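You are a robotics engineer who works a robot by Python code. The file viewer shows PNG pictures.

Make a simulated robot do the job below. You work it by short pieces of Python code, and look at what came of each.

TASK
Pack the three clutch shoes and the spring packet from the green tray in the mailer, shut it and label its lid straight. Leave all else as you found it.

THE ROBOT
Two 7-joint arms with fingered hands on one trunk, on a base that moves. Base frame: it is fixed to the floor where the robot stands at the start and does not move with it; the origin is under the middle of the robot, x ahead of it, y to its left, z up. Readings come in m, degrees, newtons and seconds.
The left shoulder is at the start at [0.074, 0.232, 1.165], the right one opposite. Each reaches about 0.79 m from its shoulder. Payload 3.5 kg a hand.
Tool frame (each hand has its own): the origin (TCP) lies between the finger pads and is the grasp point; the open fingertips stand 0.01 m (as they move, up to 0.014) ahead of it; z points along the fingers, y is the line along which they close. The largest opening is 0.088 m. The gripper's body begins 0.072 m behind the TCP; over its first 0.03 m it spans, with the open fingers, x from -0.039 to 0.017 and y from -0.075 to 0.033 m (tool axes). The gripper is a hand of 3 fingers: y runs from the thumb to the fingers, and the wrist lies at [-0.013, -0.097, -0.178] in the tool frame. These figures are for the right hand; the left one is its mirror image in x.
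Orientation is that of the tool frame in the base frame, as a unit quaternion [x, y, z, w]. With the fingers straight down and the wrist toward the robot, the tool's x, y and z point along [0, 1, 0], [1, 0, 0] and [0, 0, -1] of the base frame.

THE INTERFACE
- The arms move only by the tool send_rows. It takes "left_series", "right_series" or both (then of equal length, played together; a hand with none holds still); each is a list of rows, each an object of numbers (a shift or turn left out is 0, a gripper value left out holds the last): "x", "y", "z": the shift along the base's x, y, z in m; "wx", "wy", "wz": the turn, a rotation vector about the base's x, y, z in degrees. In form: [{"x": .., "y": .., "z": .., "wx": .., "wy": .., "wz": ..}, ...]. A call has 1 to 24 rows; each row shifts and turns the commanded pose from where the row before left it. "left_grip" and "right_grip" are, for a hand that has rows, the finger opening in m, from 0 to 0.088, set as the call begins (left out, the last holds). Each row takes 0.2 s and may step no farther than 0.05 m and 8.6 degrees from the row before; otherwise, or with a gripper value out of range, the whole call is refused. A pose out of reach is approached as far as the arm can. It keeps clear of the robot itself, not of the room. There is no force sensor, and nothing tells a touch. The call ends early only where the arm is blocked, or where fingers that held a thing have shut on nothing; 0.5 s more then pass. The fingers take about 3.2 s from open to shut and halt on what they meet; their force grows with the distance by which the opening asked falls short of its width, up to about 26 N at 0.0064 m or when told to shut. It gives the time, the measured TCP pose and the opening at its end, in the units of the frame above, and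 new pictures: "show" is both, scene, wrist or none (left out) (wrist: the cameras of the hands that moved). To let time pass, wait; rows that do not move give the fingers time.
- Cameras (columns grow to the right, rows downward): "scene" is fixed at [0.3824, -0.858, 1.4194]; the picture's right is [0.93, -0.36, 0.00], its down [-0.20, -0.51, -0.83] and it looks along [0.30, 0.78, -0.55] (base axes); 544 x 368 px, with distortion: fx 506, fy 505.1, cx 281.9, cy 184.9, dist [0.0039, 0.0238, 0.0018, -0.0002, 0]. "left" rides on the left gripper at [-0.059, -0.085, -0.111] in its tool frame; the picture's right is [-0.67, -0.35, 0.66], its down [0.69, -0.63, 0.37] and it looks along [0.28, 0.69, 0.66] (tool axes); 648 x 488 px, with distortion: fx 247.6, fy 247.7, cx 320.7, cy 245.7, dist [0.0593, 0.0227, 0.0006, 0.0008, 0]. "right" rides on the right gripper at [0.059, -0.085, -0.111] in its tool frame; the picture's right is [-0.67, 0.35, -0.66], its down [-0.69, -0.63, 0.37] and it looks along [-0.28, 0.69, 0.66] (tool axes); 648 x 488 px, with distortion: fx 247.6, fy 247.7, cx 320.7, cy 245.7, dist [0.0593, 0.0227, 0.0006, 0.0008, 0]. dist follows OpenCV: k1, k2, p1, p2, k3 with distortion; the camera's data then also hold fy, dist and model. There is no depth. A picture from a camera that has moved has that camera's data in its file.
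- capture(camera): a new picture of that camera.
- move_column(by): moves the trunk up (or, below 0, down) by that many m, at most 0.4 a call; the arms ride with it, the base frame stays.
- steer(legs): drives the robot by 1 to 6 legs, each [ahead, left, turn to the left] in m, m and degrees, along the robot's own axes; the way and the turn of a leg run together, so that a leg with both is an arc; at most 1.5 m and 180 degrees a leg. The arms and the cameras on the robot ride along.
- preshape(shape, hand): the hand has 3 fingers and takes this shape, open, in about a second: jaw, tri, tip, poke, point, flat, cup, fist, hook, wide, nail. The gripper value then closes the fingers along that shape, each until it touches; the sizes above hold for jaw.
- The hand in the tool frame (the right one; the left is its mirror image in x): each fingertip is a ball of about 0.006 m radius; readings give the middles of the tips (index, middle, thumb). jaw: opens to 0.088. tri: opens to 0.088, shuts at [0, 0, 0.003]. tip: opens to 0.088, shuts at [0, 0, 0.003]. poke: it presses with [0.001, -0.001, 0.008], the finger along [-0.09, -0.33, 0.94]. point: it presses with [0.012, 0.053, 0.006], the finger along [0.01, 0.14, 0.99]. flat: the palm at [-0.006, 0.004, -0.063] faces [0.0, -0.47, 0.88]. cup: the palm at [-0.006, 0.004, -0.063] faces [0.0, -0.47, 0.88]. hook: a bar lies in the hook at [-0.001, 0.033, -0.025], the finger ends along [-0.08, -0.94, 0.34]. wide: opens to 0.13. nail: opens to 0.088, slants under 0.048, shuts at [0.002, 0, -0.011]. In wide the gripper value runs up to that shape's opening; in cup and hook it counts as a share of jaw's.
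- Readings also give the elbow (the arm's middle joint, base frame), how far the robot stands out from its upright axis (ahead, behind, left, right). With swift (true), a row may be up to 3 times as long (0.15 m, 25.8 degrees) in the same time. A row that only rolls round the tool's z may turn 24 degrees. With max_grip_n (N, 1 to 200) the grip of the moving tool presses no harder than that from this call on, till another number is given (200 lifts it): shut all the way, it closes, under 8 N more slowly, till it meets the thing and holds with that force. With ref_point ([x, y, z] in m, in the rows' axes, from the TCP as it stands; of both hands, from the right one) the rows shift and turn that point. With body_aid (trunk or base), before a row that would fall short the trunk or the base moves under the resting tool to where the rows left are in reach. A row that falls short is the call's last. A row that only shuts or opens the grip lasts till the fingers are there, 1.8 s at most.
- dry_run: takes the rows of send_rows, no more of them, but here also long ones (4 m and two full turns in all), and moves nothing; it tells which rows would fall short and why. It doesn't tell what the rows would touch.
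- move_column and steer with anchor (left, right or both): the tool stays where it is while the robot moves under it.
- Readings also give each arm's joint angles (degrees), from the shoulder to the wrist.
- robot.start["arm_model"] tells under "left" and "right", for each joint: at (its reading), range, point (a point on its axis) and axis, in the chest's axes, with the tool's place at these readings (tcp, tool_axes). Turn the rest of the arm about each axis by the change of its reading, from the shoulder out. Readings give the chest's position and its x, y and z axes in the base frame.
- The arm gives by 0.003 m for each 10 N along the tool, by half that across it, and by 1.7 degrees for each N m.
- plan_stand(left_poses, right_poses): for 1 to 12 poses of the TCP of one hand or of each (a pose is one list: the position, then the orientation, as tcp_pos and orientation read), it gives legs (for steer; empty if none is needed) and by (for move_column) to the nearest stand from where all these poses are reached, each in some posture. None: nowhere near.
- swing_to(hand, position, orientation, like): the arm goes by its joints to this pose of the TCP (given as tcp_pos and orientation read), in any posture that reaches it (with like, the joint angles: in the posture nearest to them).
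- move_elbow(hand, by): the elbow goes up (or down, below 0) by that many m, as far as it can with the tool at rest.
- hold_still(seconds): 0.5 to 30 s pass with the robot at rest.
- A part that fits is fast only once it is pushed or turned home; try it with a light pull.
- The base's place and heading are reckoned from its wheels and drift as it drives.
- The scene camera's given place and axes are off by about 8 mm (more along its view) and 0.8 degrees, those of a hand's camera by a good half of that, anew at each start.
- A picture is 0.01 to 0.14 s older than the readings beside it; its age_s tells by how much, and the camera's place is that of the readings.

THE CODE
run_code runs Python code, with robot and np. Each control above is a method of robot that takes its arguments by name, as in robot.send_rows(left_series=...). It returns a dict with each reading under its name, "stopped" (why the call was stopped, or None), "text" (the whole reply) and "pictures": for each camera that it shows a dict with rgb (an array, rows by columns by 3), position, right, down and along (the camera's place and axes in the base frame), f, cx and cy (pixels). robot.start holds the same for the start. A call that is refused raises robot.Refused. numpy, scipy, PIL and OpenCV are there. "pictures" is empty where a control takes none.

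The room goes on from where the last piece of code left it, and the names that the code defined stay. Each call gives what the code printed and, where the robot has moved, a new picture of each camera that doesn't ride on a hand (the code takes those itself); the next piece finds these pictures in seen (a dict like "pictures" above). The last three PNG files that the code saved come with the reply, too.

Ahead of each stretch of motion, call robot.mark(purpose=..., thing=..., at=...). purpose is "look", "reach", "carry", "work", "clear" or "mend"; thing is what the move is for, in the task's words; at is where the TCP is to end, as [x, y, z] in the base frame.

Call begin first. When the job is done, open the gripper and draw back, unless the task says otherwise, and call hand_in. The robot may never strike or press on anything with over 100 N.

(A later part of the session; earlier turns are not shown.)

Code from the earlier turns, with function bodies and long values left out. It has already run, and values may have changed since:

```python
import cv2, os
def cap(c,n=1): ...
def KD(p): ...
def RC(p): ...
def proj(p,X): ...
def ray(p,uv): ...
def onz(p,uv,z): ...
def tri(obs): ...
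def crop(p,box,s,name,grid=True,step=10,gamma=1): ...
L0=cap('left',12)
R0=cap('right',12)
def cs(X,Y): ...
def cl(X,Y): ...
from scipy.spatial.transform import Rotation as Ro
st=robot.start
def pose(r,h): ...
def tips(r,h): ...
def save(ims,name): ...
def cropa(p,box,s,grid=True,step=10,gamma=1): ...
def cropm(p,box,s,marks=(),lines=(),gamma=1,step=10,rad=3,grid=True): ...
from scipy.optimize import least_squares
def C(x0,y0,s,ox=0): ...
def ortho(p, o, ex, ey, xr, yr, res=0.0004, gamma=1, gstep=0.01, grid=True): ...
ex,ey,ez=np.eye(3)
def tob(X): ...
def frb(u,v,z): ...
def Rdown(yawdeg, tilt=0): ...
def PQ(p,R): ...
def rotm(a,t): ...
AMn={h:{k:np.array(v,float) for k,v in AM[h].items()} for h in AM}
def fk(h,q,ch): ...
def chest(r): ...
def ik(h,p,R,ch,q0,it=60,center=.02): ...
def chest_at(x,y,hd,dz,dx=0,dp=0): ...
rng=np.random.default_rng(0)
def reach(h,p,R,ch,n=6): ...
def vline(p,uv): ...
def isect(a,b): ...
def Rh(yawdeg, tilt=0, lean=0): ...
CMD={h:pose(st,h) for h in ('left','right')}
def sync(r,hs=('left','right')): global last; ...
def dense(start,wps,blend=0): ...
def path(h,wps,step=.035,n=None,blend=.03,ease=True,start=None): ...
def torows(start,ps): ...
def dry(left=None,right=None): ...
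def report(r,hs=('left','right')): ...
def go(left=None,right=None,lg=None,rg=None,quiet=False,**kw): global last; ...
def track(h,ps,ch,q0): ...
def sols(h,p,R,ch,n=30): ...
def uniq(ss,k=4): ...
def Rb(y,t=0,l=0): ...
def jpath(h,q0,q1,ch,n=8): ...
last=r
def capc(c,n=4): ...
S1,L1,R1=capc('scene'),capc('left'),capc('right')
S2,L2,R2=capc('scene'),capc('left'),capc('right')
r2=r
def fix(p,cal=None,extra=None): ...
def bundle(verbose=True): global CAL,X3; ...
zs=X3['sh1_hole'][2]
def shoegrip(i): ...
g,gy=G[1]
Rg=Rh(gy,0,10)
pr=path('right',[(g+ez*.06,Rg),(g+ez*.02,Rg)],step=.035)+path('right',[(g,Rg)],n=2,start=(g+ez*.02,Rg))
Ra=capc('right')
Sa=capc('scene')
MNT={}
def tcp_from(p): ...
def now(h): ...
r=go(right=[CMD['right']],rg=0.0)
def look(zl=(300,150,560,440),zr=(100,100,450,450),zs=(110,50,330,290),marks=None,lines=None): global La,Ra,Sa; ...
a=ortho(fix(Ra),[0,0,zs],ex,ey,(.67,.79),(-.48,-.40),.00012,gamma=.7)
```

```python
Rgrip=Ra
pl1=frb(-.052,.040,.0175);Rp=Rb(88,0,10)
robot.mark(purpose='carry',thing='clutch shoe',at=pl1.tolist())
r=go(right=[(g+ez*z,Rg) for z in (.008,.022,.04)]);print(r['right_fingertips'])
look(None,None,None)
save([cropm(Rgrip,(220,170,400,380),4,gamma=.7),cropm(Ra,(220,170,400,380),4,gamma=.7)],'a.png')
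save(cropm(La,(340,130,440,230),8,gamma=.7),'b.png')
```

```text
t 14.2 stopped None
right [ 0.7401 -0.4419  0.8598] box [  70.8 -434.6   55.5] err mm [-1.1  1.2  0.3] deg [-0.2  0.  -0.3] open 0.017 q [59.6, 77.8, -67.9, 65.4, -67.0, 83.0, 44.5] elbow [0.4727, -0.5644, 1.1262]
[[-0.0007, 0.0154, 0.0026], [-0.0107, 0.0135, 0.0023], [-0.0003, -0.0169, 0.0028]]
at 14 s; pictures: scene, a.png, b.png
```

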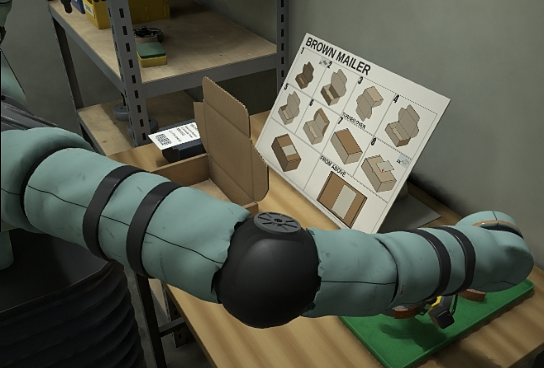

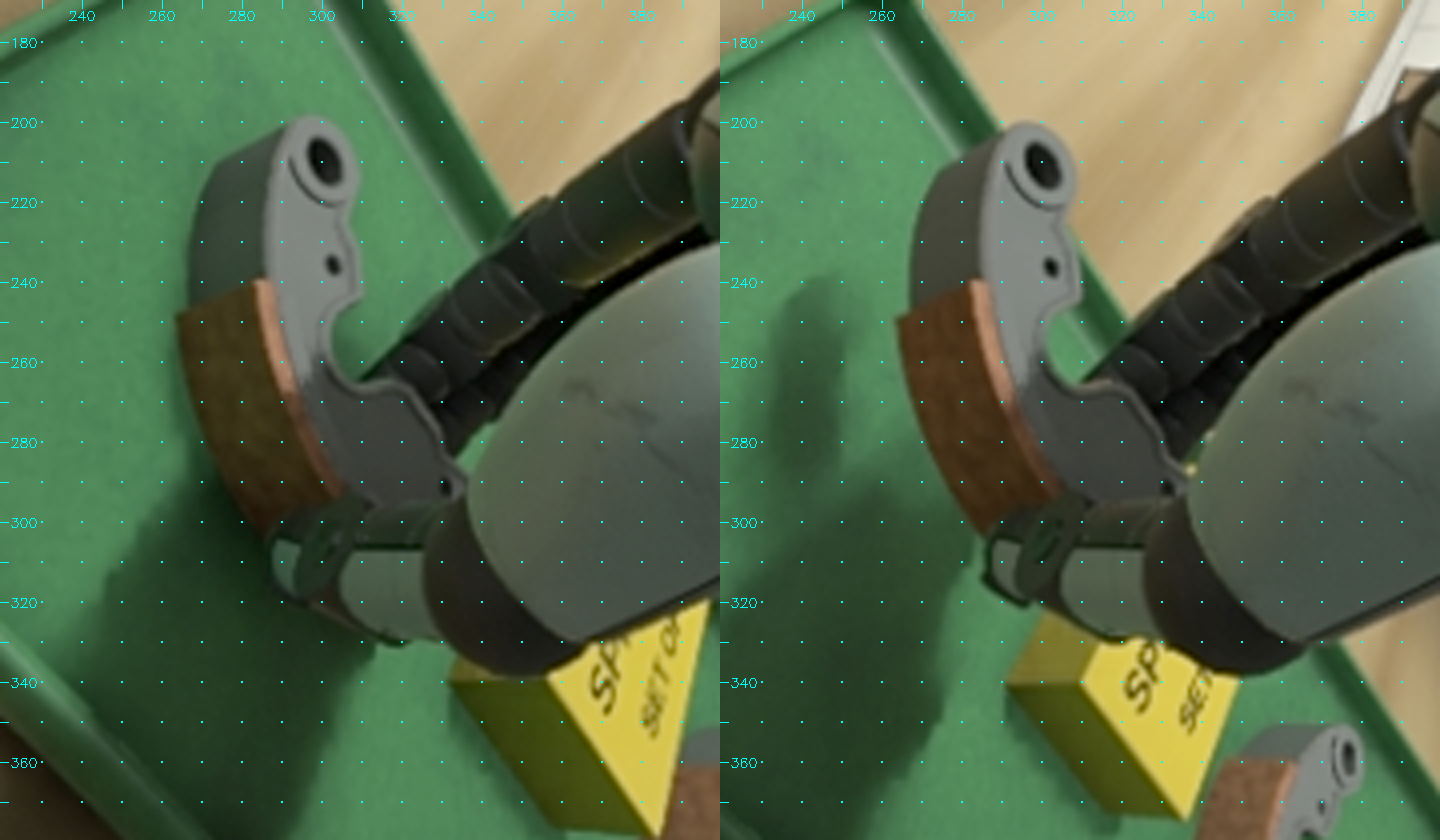

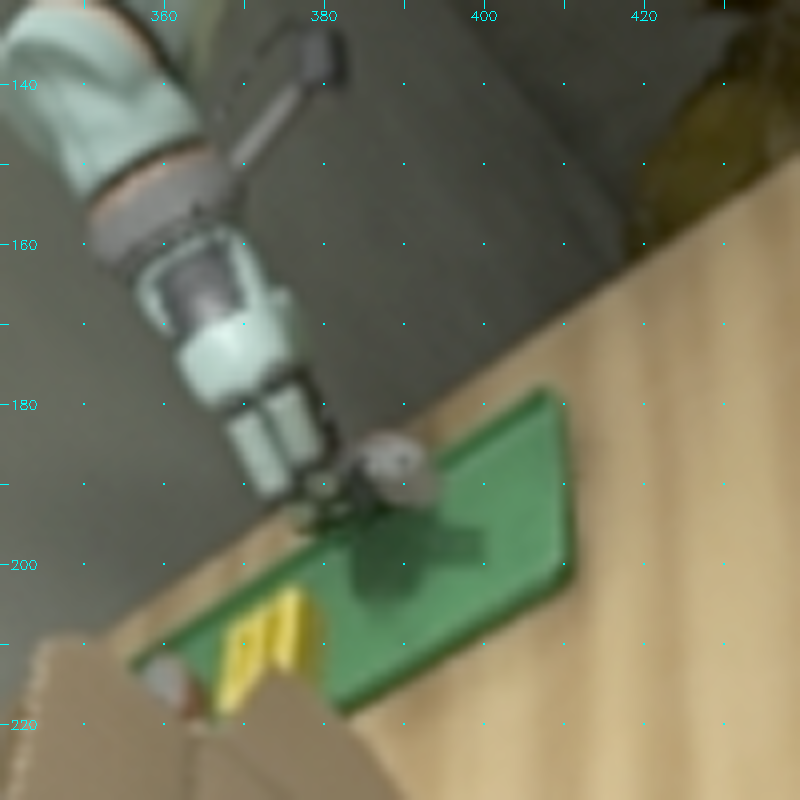

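```python
Rp=Rb(93,0,10);pl1=frb(-.052,.041,.0172)
pr=path('right',[(g+np.array([-.02,.005,.08]),Rg),(frb(-.068,-.25,.115),Rp),(frb(-.062,.037,.115),Rp),(frb(-.054,.041,.07),Rp)],step=.036,blend=.04)
dry(right=pr)
r=go(right=pr);print(r['right_fingertips'])
look(zs=None)
```

```text
every row is in reach
right fingertips at the last pose, as now bent (base frame): [[0.519, 0.015, 0.871], [0.529, 0.015, 0.874], [0.526, -0.016, 0.872]]
t 16.8 stopped stopped in row 10 (right hand): the held thing left the tool; the commanded pose is now the measured one
right [ 0.5528 -0.2187  0.9204] box [ -68.3 -178.6  116.1] err mm [  29.6 -218.1   46.1] deg [-0.1  0.  -0.2] open 0.0003 q [66.6, 85.7, -68.8, 133.0, -93.1, 46.8, 127.0] elbow [0.4586, -0.5794, 1.1684]
clock: 16.8
left_tcp_pos: [0.3802, 0.1817, 1.1714]
left_orientation: [0.935, 0.31, 0.052, 0.167]
left_opening: 0.0878
left_shape: jaw
left_fingertips: [[-0.0049, 0.0496, 0.0022], [0.0094, 0.0502, 0.0034], [-0.0005, -0.0498, 0.0005]]
left_joint angles: [16.5, 73.7, 46.8, 134.5, 158.4, -98.7, 26.0]
left_elbow: [0.1614, 0.4212, 1.0807]
right_tcp_pos: [0.5528, -0.2187, 0.9204]
right_orientation: [-0.124, 0.989, 0.01, 0.086]
right_opening: 0.0003
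right_shape: jaw
right_fingertips: [[0.0057, 0.0063, 0.0025], [-0.0082, 0.0054, 0.0032], [0.0012, -0.0068, 0.001]]
right_joint angles: [66.6, 85.7, -68.8, 133.0, -93.1, 46.8, 127.0]
right_elbow: [0.4586, -0.5794, 1.1684]
right joints allow a turn about the tool's z of: [20.0, -220.0]
trunk travel left (down, up): [-0.224, 0.231]
robot x, y, heading: [0.1583, -0.1165, 11.6]
stands out: [0.415, 0.247, 0.605, 0.577]
chest position: [0.1726, -0.1179, 1.1463]
chest axes: [[0.97, 0.1966, -0.1428], [-0.1986, 0.9801, -0.0001], [0.14, 0.0284, 0.9897]]
stopped in row 10 (right hand): the held thing left the tool; the commanded pose is now the measured one
Traceback (most recent call last):
  File "code27", line 5, in <module>
    r=go(right=pr);print(r['right_fingertips'])
  File "code11", line 62, in go
    report(r,hs);print(r['text']);sync(r,hs);raise RuntimeError('stopped')
                                             ^^^^^^^^^^^^^^^^^^^^^^^^^^^^^
RuntimeError: stopped
at 17 s; pictures: scene
```

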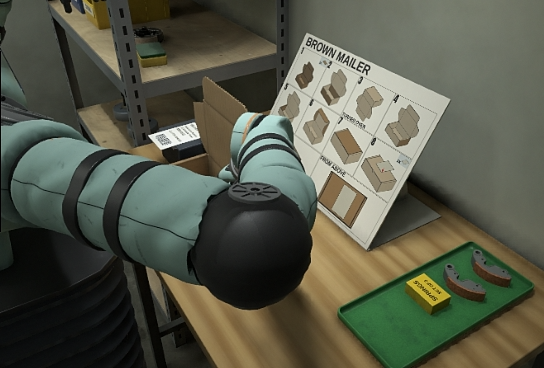

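```python
look((0,0,648,488),(0,0,648,488),(0,0,544,368))
```

```text
at 18 s; pictures: a.png, b.png, c.png
```

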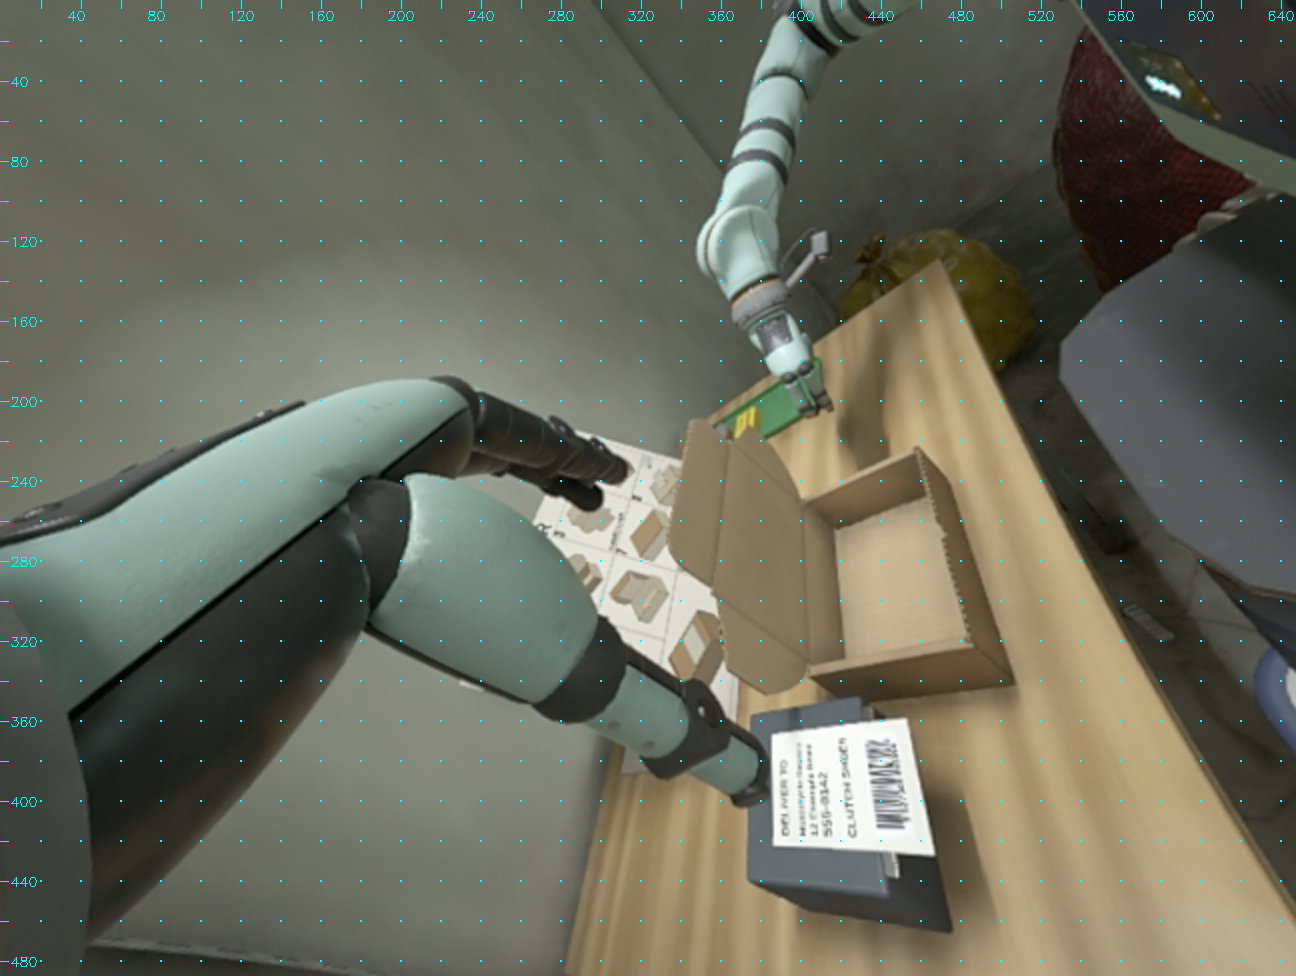

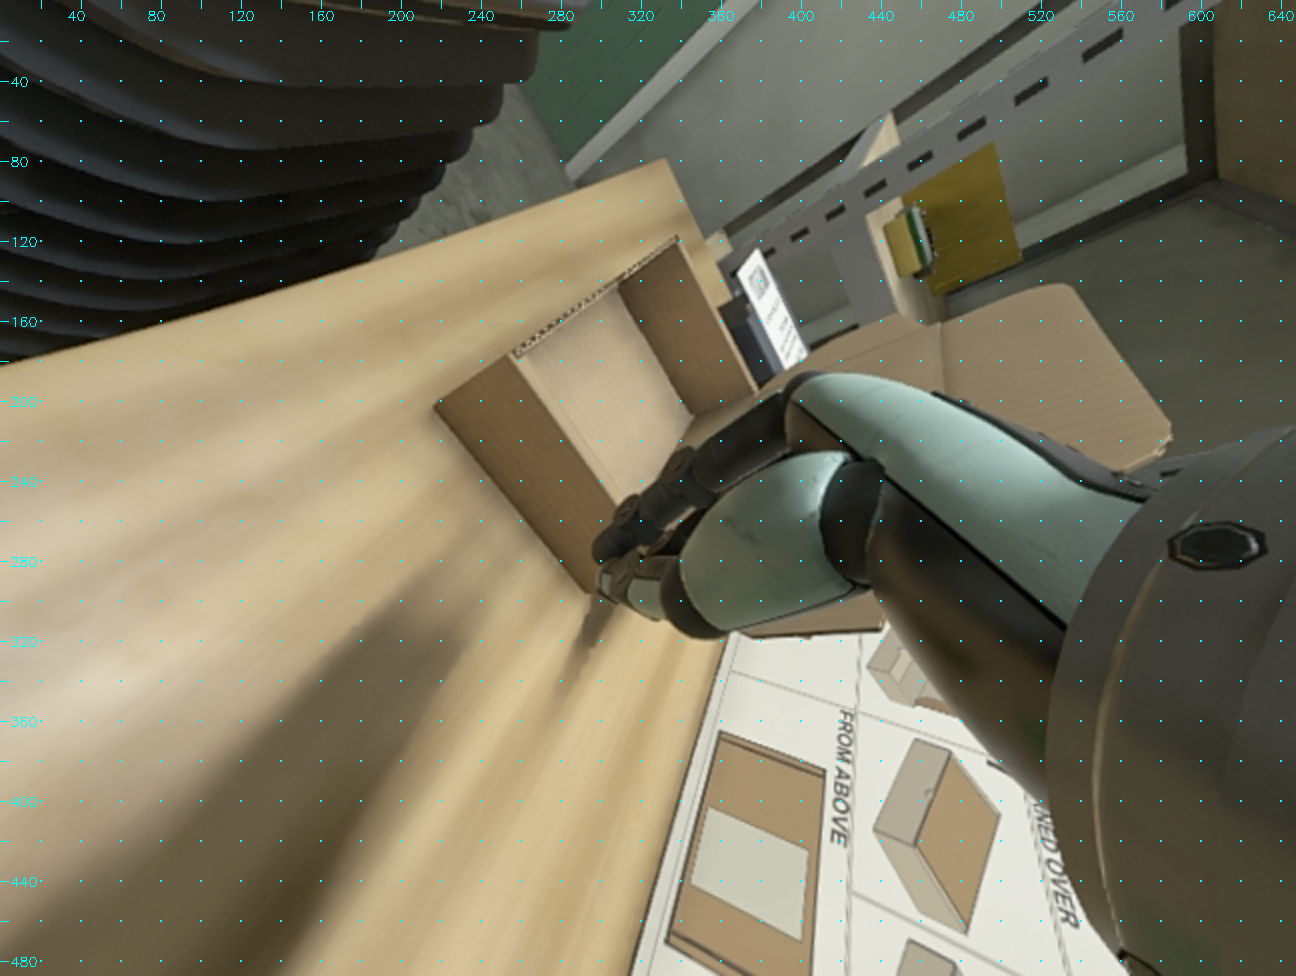

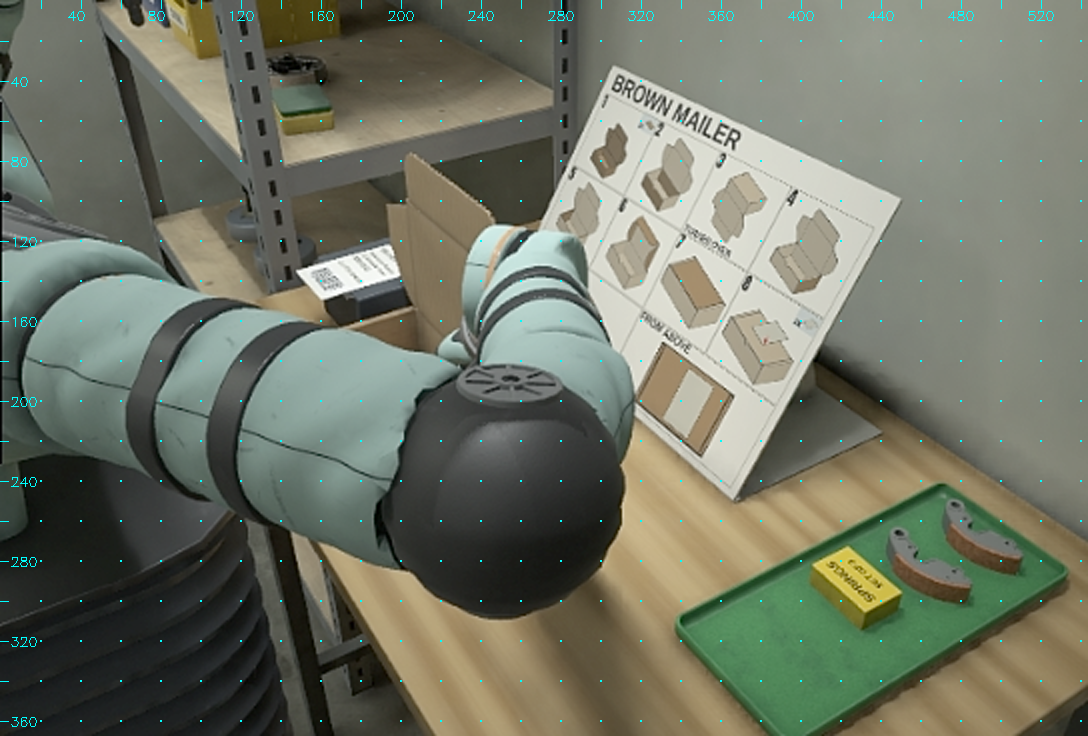

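```python
La=capc('left',16)
save([cropm(La,(520,260,648,380),7,gamma=.5),cropm(L2,(520,260,648,380),7,gamma=.5)],'a.png')
X=onz(fix(La),(575,312),.015);print(X,tob(X))
print(robot.plan_stand(right_poses=[PQ([X[0],X[1],.015],Rh(0,0))])['text'])
for z in (.05,.1,.15,.2,.3):
    print(z,robot.plan_stand(right_poses=[PQ([X[0],X[1],z],Rh(0,-30))])['text'])
```

```text
[ 0.51355409 -0.40830402  0.015     ] [-0.14452042 -0.35659739 -0.78927821]
legs: None
by: None
0.05 legs: None
by: None
0.1 legs: None
by: None
0.15 legs: None
by: None
0.2 legs: [[0.0, -0.075, 0.0]]
by: -0.2
0.3 legs: []
by: -0.2
at 18 s; pictures: scene, a.png
```

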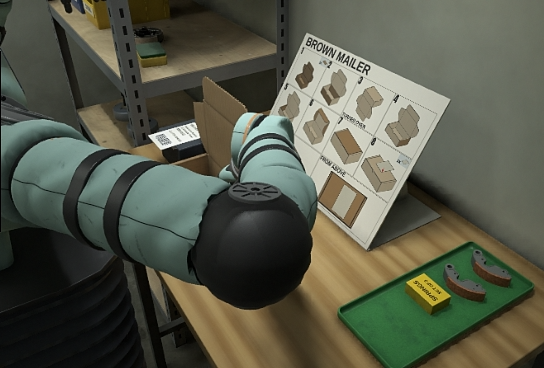

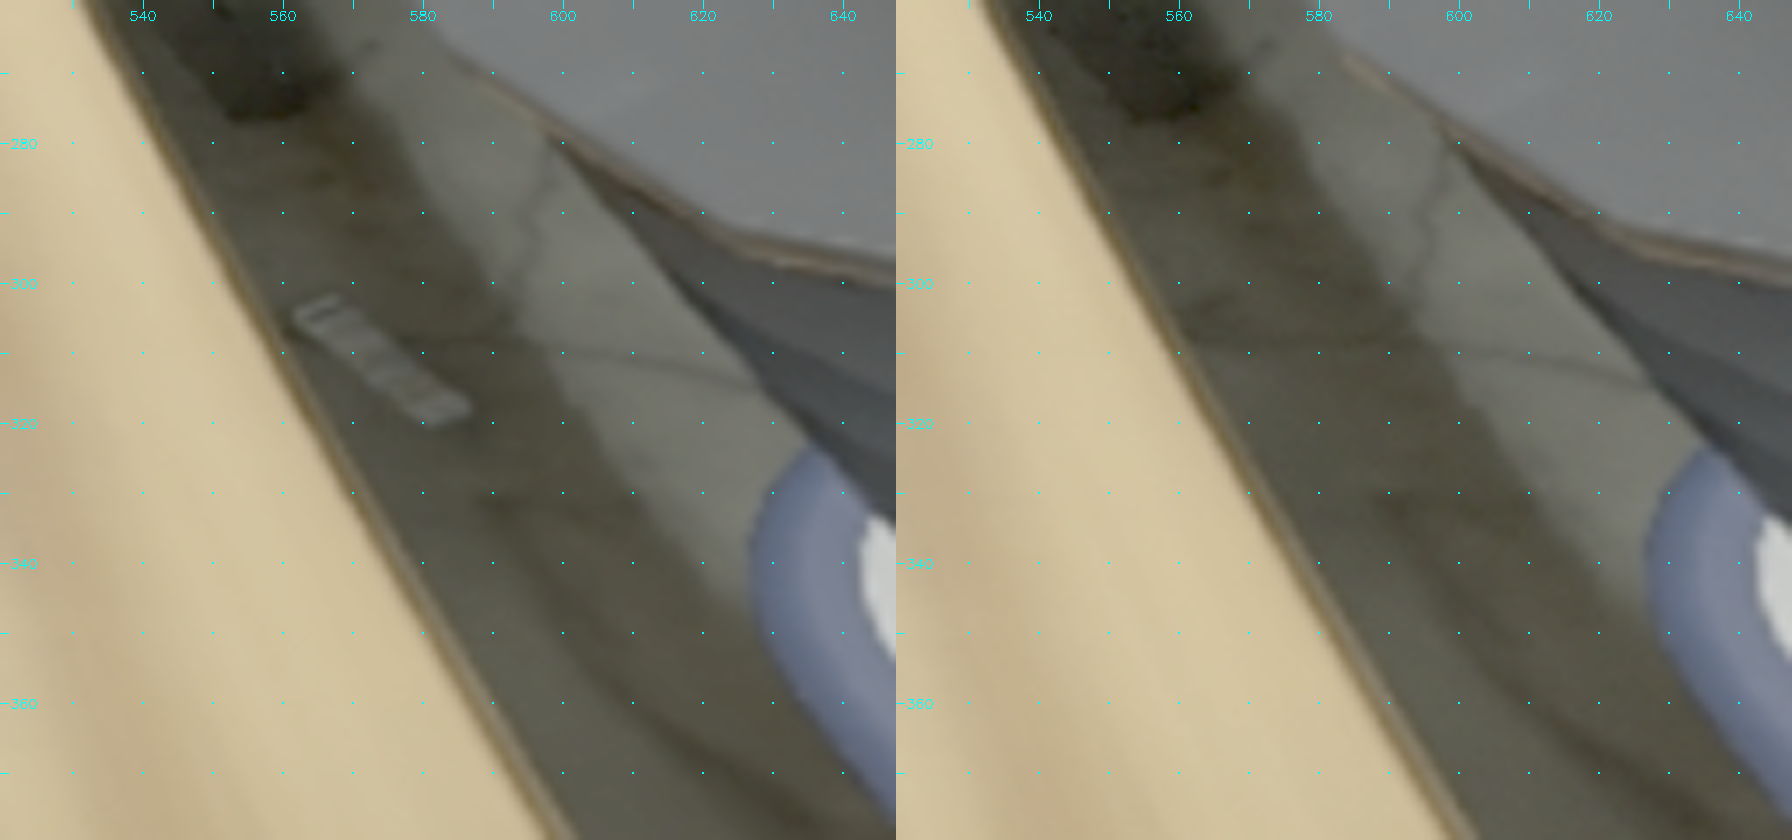

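```python
from scipy.optimize import minimize
chlow=chest_at(0,0,0,-.224)
lo,hi=AMn['right']['range'].T
for name,pt in [('tcp',[0,0,0]),('finger open',[0,.05,.003]),('flat',[0,.09,-.015])]:
    best=None
    for i in range(8):
        f=lambda q:(lambda a:(a[0]+a[1]@np.array(pt))[2])(fk('right',q,chlow))*100
        s=minimize(f,rng.uniform(lo,hi)*.3,bounds=list(zip(lo,hi)))
        if best is None or s.fun<best.fun:best=s
    p,R,Ps,_=fk('right',best.x,chlow);print(name,best.fun/100,best.x.round(),p.round(3),R.round(2).T.tolist())
print(Ps.round(3))
for z in (.08,.1,.12,.14,.16,.18):
    print(z,[robot.plan_stand(right_poses=[PQ([X[0],X[1],z],Rh(y,t))])['text'].replace('\n',' ') for y in (0,90,-90) for t in (-37,-30)])
```

```text
tcp 0.12483494505791132 [   9.    6.  -92.   11. -158.   16.  -11.] [ 0.055 -0.241  0.125] [[0.96, -0.26, -0.06], [-0.26, -0.84, -0.48], [0.07, 0.48, -0.88]]
finger open 0.09444126487063711 [  9.   6. -92.  11. -38.  -4. -49.] [ 0.092 -0.241  0.128] [[0.06, -1.0, -0.06], [-0.78, -0.01, -0.63], [0.63, 0.08, -0.77]]
flat 0.07955888740645625 [   9.    6.  -92.   11. -140.   -8.   -1.] [ 0.093 -0.182  0.137] [[0.86, -0.5, -0.05], [-0.36, -0.55, -0.75], [0.35, 0.67, -0.66]]
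[[ 0.052 -0.174  0.918]
 [ 0.055 -0.241  0.918]
 [ 0.056 -0.25   0.828]
 [ 0.055 -0.241  0.615]
 [ 0.057 -0.26   0.521]
 [ 0.055 -0.241  0.328]
 [ 0.059 -0.23   0.274]]
0.08 ['legs: None by: None', 'legs: None by: None', 'legs: None by: None', 'legs: None by: None', 'legs: None by: None', 'legs: None by: None']
0.1 ['legs: None by: None', 'legs: None by: None', 'legs: None by: None', 'legs: None by: None', 'legs: None by: None', 'legs: None by: None']
0.12 ['legs: None by: None', 'legs: None by: None', 'legs: None by: None', 'legs: None by: None', 'legs: None by: None', 'legs: None by: None']
0.14 ['legs: None by: None', 'legs: None by: None', 'legs: None by: None', 'legs: None by: None', 'legs: None by: None', 'legs: None by: None']
0.16 ['legs: None by: None', 'legs: [[0.0, -0.075, 0.0]] by: -0.2', 'legs: [[0.0, -0.075, 0.0]] by: -0.2', 'legs: [[0.0, -0.075, 0.0]] by: -0.2', 'legs: [[0.0, -0.075, 0.0]] by: -0.2', 'legs: [[0.0, -0.075, 0.0]] by: -0.2']
0.18 ['legs: [[0.0, -0.075, 0.0]] by: -0.2', 'legs: [[0.0, -0.075, 0.0]] by: -0.2', 'legs: [] by: -0.2', 'legs: [[0.0, -0.075, 0.0]] by: -0.2', 'legs: [[0.0, -0.075, 0.0]] by: -0.2', 'legs: [[0.0, -0.075, 0.0]] by: -0.2']
at 18 s; pictures: scene
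```

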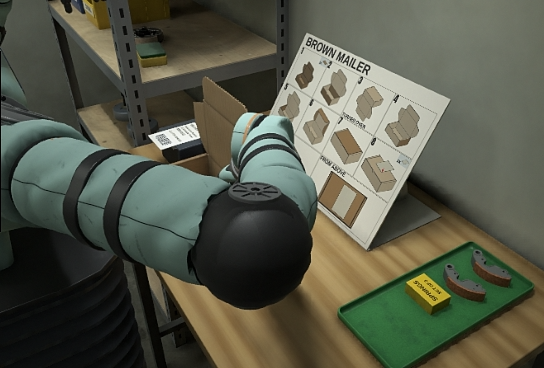

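```python
Lfl=La;f=fix(La);c=C(520,260,7)
for a in [(293,315),(335,295),(432,428),(472,408)]:
    print(tob(onz(f,c(*a),.03)).round(3))
save([cropm(L1,(410,200,510,300),8,gamma=.4),cropm(R0,(170,280,320,370),6,gamma=.4)],'a.png')
save(cropm(La,(500,200,620,330),8,gamma=.4),'b.png')
save(cropm(S1,(110,210,230,368),6,gamma=.45),'c.png')
```

```text
[-0.124 -0.385 -0.774]
[-0.143 -0.393 -0.774]
[-0.148 -0.314 -0.774]
[-0.165 -0.322 -0.774]
at 18 s; pictures: a.png, b.png, c.png
```

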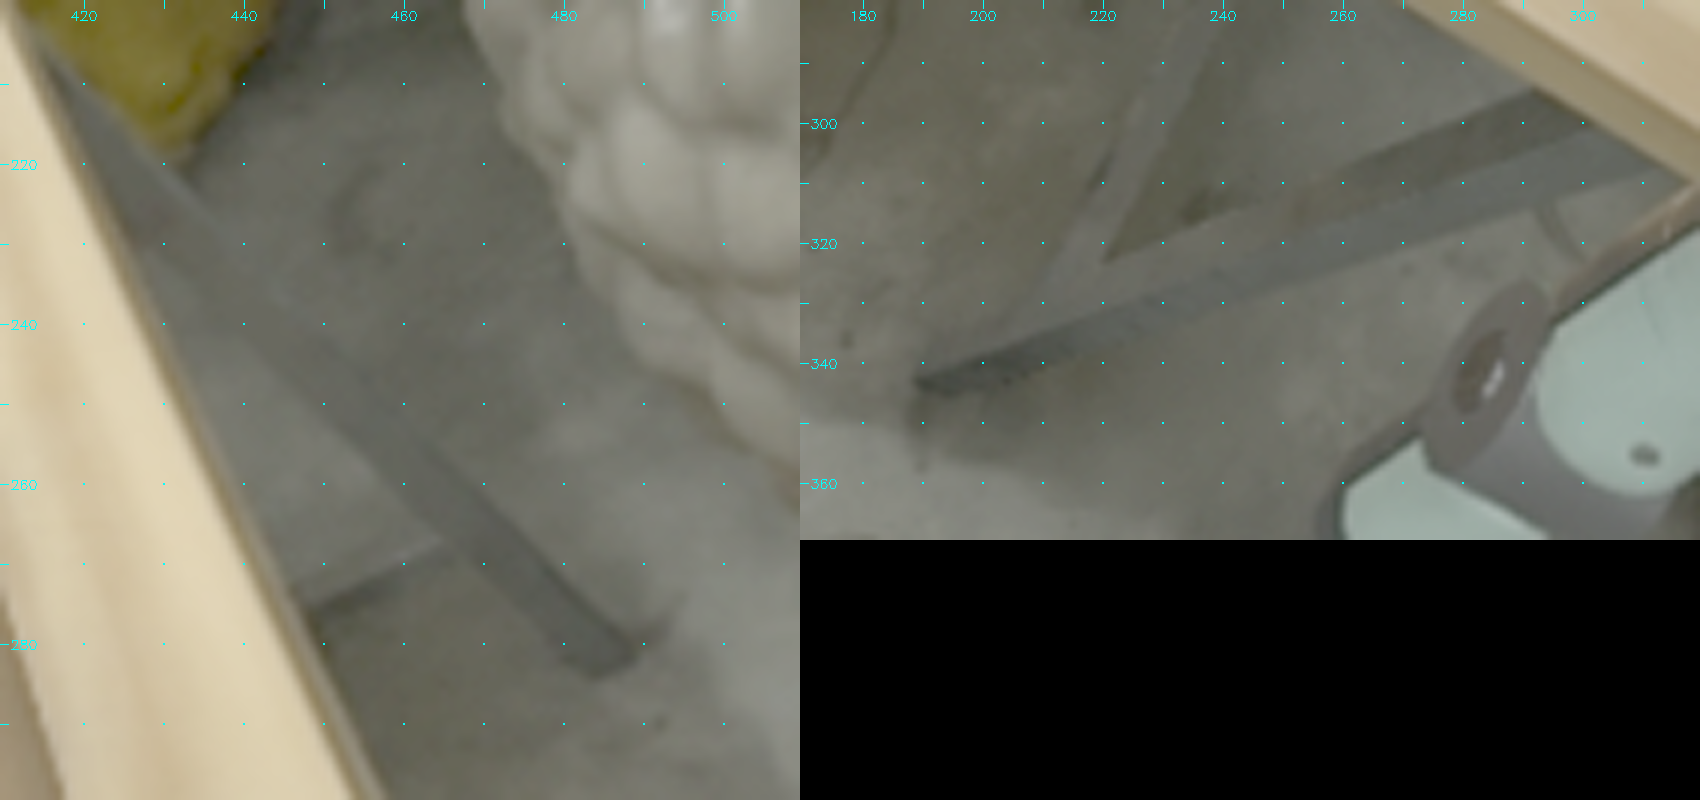

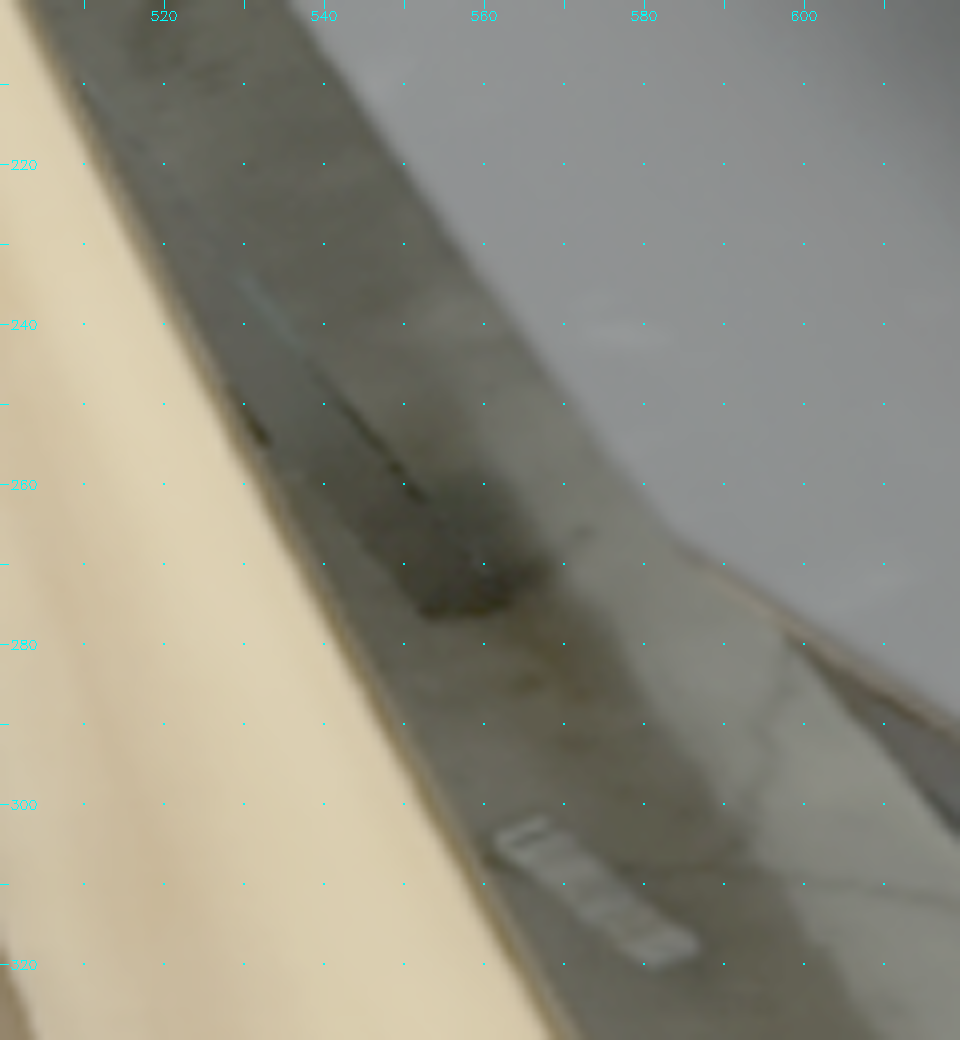

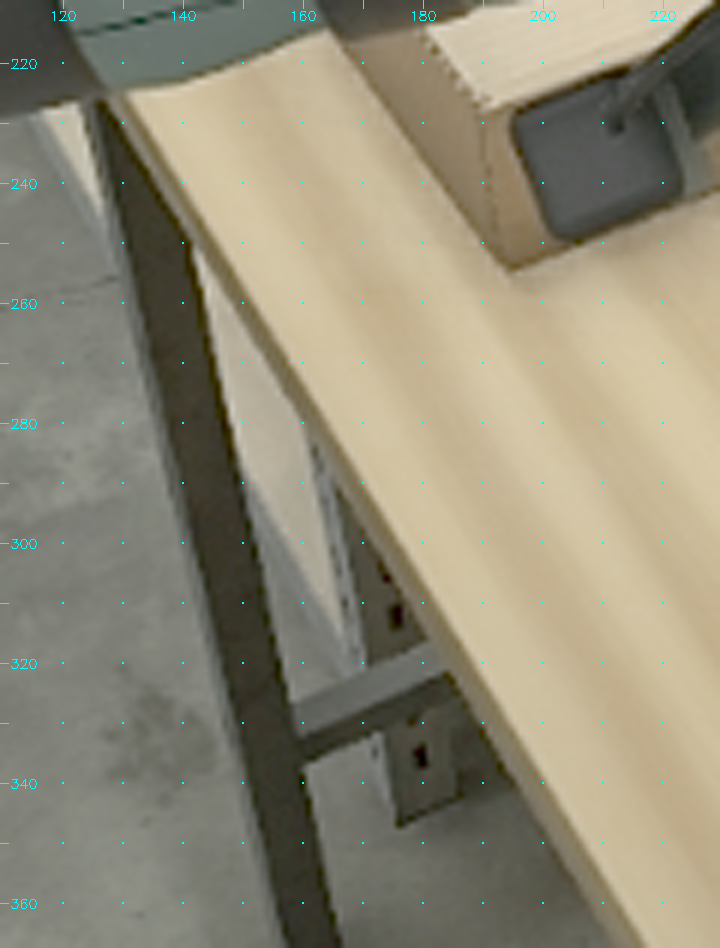

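```python
c=C(200,180,5)
obj=np.array([[694.8,-432.8,.8],[710.6,-438.6,0],[748.8,-431.3,0],[708.6,-455.6,0],[708.6,-455.6,-17.5],[709.8,-452.6,0]])/1000
uv=np.array([c(506,152),c(516,280),c(656,557),c(415,300),c(319,345),c(434,297)])
f=fix(Rgrip)
def rs(x): return (proj(f,(obj-obj[2])@Ro.from_rotvec(x[3:]).as_matrix().T+x[:3])-uv).ravel()
s=least_squares(rs,np.array([*X3['sh1_s'],0,0,0]));print(s.x[:3],np.degrees(s.x[3:]),rs(s.x).round(1))
tp,tR=tcp_from(Rgrip)
T=tp+np.array([[-0.0001, 0.0142, 0.0034], [-0.0085, 0.0127, 0.0032], [-0.0003, -0.0169, 0.0028]])@tR.T
Ts=(T-s.x[:3])@Ro.from_rotvec(s.x[3:]).as_matrix()+obj[2];print((Ts*1000).round(1))
a=ortho(fix(R2),[0,0,zs],ex,ey,(.67,.79),(-.48,-.40),.00012,gamma=.7)
for t in Ts: cv2.circle(a,(int((t[0]-.67)/.00012),int((-.40-t[1])/.00012)),50,(255,0,0),1)
save(a,'c.png')
```

```text
[ 0.75327015 -0.43205258  0.82633416] [  0.24127151  -1.68218343 -11.58405714] [-0.3  0.3  0.   0.7  0.6 -0.2 -0.2 -0.6 -0.4 -1.1  0.4  0.9]
[[ 734.1 -429.2   -7.4]
 [ 742.2 -426.8   -6. ]
 [ 748.3 -456.9   -7. ]]
at 18 s; pictures: c.png
```

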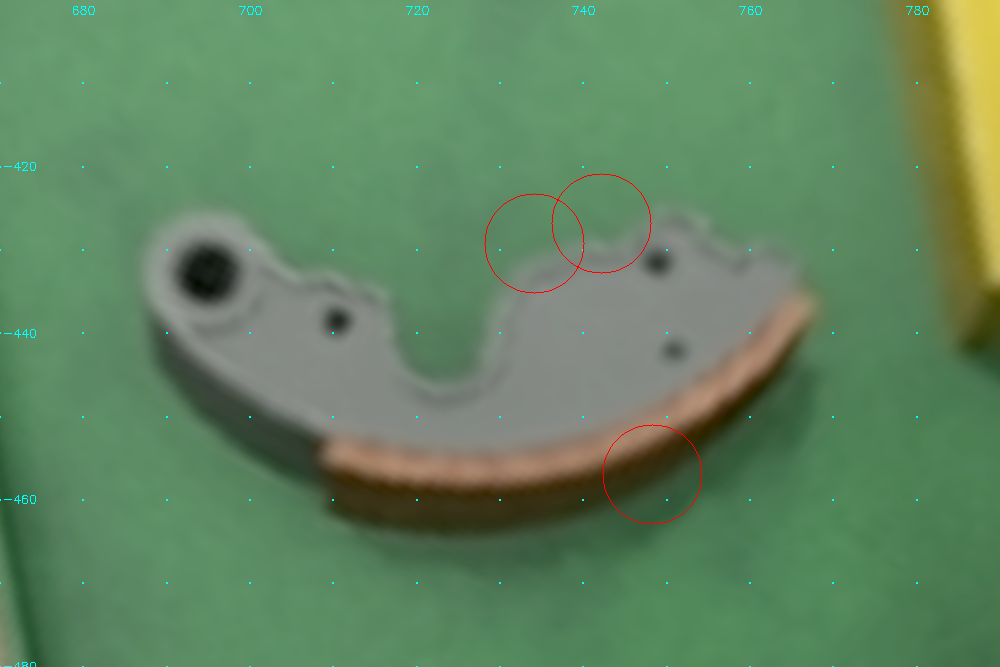

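```python
def shoegrip(i):
    a,b=X3[f'sh{i}_hole'],X3[f'sh{i}_s'];th=np.arctan2(*(b-a)[1::-1])
    p=b+rotm(ez,th)@np.array([-.0062,-.0119,0]);p[2]=.8192
    return p,np.degrees(th)+114
G={i:shoegrip(i) for i in (2,3)};print(G)
# average the two readings of the resting pose
pn,Rn=now('right');print(pn-CMD['right'][0]);CMD['right']=((CMD['right'][0]+pn)/2,CMD['right'][1])
g,gy=G[2];Rg=Rh(gy,4,8)
robot.mark(purpose='reach',thing='clutch shoe',at=g.tolist())
pr=path('right',[(frb(-.03,-.30,.11),Rb(70,2,9)),(g+np.array([-.01,0,.075]),Rg),(g+ez*.02,Rg)],step=.036,blend=.04)+path('right',[(g,Rg)],n=2,start=(g+ez*.02,Rg))
dry(right=pr)
r=go(right=pr,rg=.042);print(r['right_fingertips'])
look(None,(200,170,420,390),None,marks=list(tips(last,'right'))+[X3['sh2_s'],X3['sh2_hole']])
def gripview(p,r,z,name='c.png'):
    tp,tR=tcp_from(p);T=tp+np.array(r['right_fingertips'])@tR.T
    x0,y1=round(tp[0]-.06,2),round(tp[1]+.06,2)
    a=ortho(fix(p),[0,0,z],ex,ey,(x0,x0+.12),(y1-.12,y1),.00013,gamma=.7)
    for t in T: cv2.circle(a,(int((t[0]-x0)/.00013),int((y1-t[1])/.00013)),46,(255,0,0),1)
    save(a,name);print('tcp by cam',((tp-CMD['right'][0])*1000).round(1))
gripview(Ra,r,zs)
```

```text
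{2: (array([ 0.86952135, -0.41951998,  0.8192    ]), np.float64(39.71503756028076)), 3: (array([ 0.93177731, -0.40737213,  0.8192    ]), np.float64(33.795963325758564))}
[ 0.00367516  0.00020495 -0.00028569]
every row is in reach
right fingertips at the last pose, as now bent (base frame): [[0.868, -0.413, 0.814], [0.876, -0.427, 0.817], [0.866, -0.422, 0.818]]
t 21.6 stopped None
right [ 0.8681 -0.4198  0.8187] box [ 200.6 -438.4   14.4] err mm [-1.4 -0.3 -0.5] deg [-0.2 -0.1  0.3] open 0.0421 q [60.9, 65.0, -67.7, 56.6, -77.5, 36.0, 128.3] elbow [0.505, -0.5219, 1.0889]
[[0.0053, 0.027, 0.0018], [-0.0095, 0.0278, 0.0026], [0.0006, -0.0278, 0.0023]]
tcp by cam [ 1.2 -2.5  0.3]
at 22 s; pictures: scene, b.png, c.png
```

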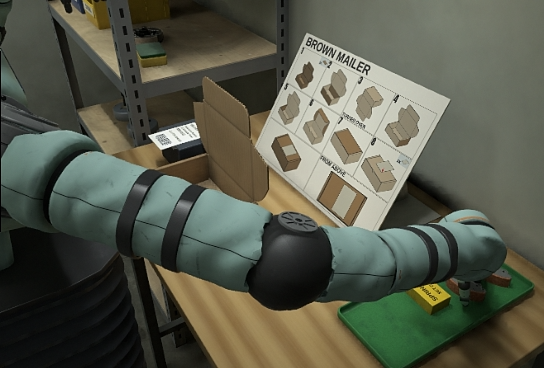

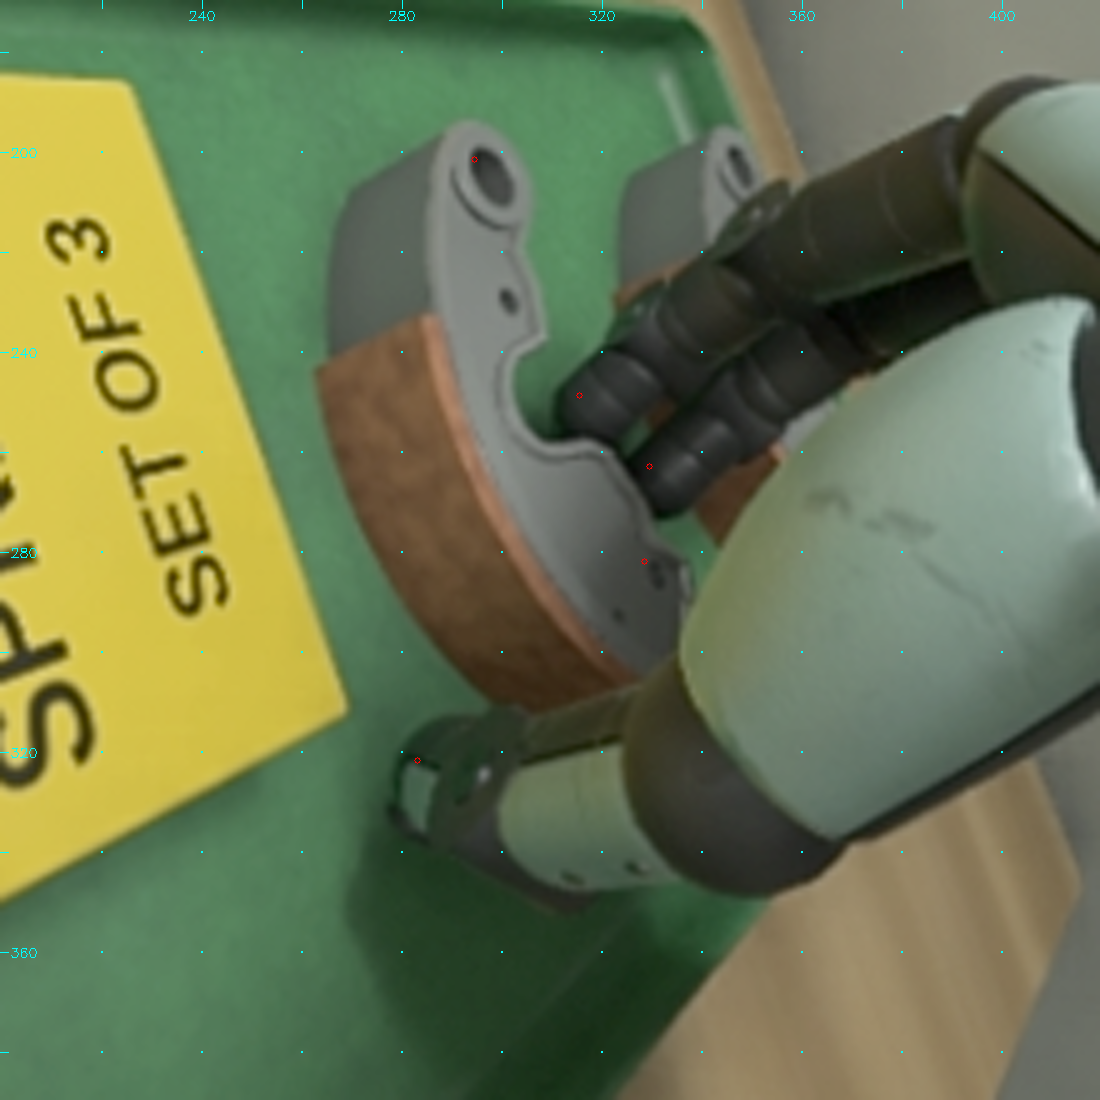

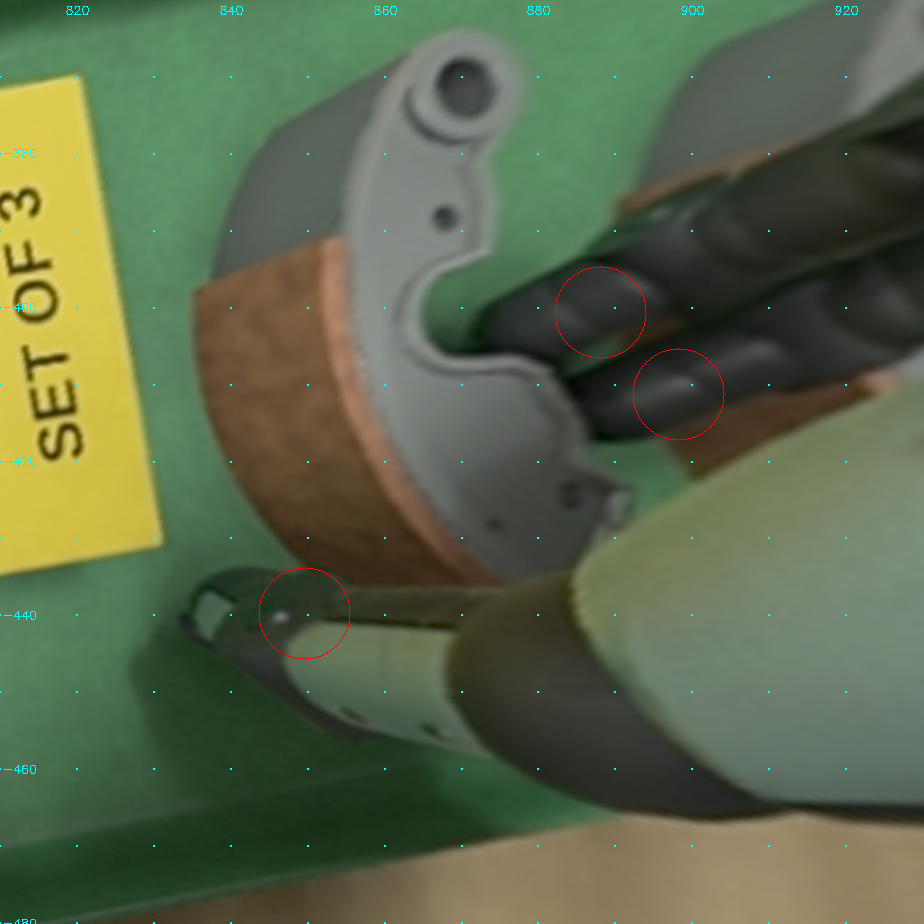

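```python
r=go(right=[CMD['right']],rg=0.0,max_grip_n=9);print(r['right_fingertips'])
Rg1=capc('right');gripview(Rg1,r,zs)
pl1=frb(-.052,.041,.0172)
robot.mark(purpose='carry',thing='clutch shoe',at=pl1.tolist())
r=go(right=[(g+ez*z,Rg) for z in (.006,.016,.028,.034)]);print(r['right_fingertips'])
look(None,None,None)
save([cropm(Rg1,(220,170,400,380),4,gamma=.7),cropm(Ra,(220,170,400,380),4,gamma=.7)],'a.png')
```

```text
t 23.4 stopped None
right [ 0.8678 -0.4197  0.819 ] box [ 200.4 -438.3   14.7] err mm [-1.7 -0.2 -0.2] deg [-0.2 -0.1  0.3] open 0.0216 q [60.9, 65.0, -67.7, 56.7, -77.5, 36.0, 128.4] elbow [0.505, -0.5219, 1.0889]
[[0.0054, 0.0162, 0.0038], [-0.0093, 0.0135, 0.0027], [-0.0003, -0.0183, 0.0018]]
tcp by cam [ 0.9 -2.2  0.6]
t 24.7 stopped None
right [ 0.8688 -0.4212  0.853 ] box [ 201.1 -439.9   48.7] err mm [-0.7 -1.7 -0.2] deg [-0.2 -0.1  0.3] open 0.0211 q [64.1, 68.8, -69.1, 60.8, -79.6, 38.3, 132.1] elbow [0.5054, -0.5292, 1.1102]
[[0.0054, 0.0162, 0.0038], [-0.0093, 0.0135, 0.0027], [-0.0003, -0.0183, 0.0018]]
at 25 s; pictures: scene, c.png, a.png
```

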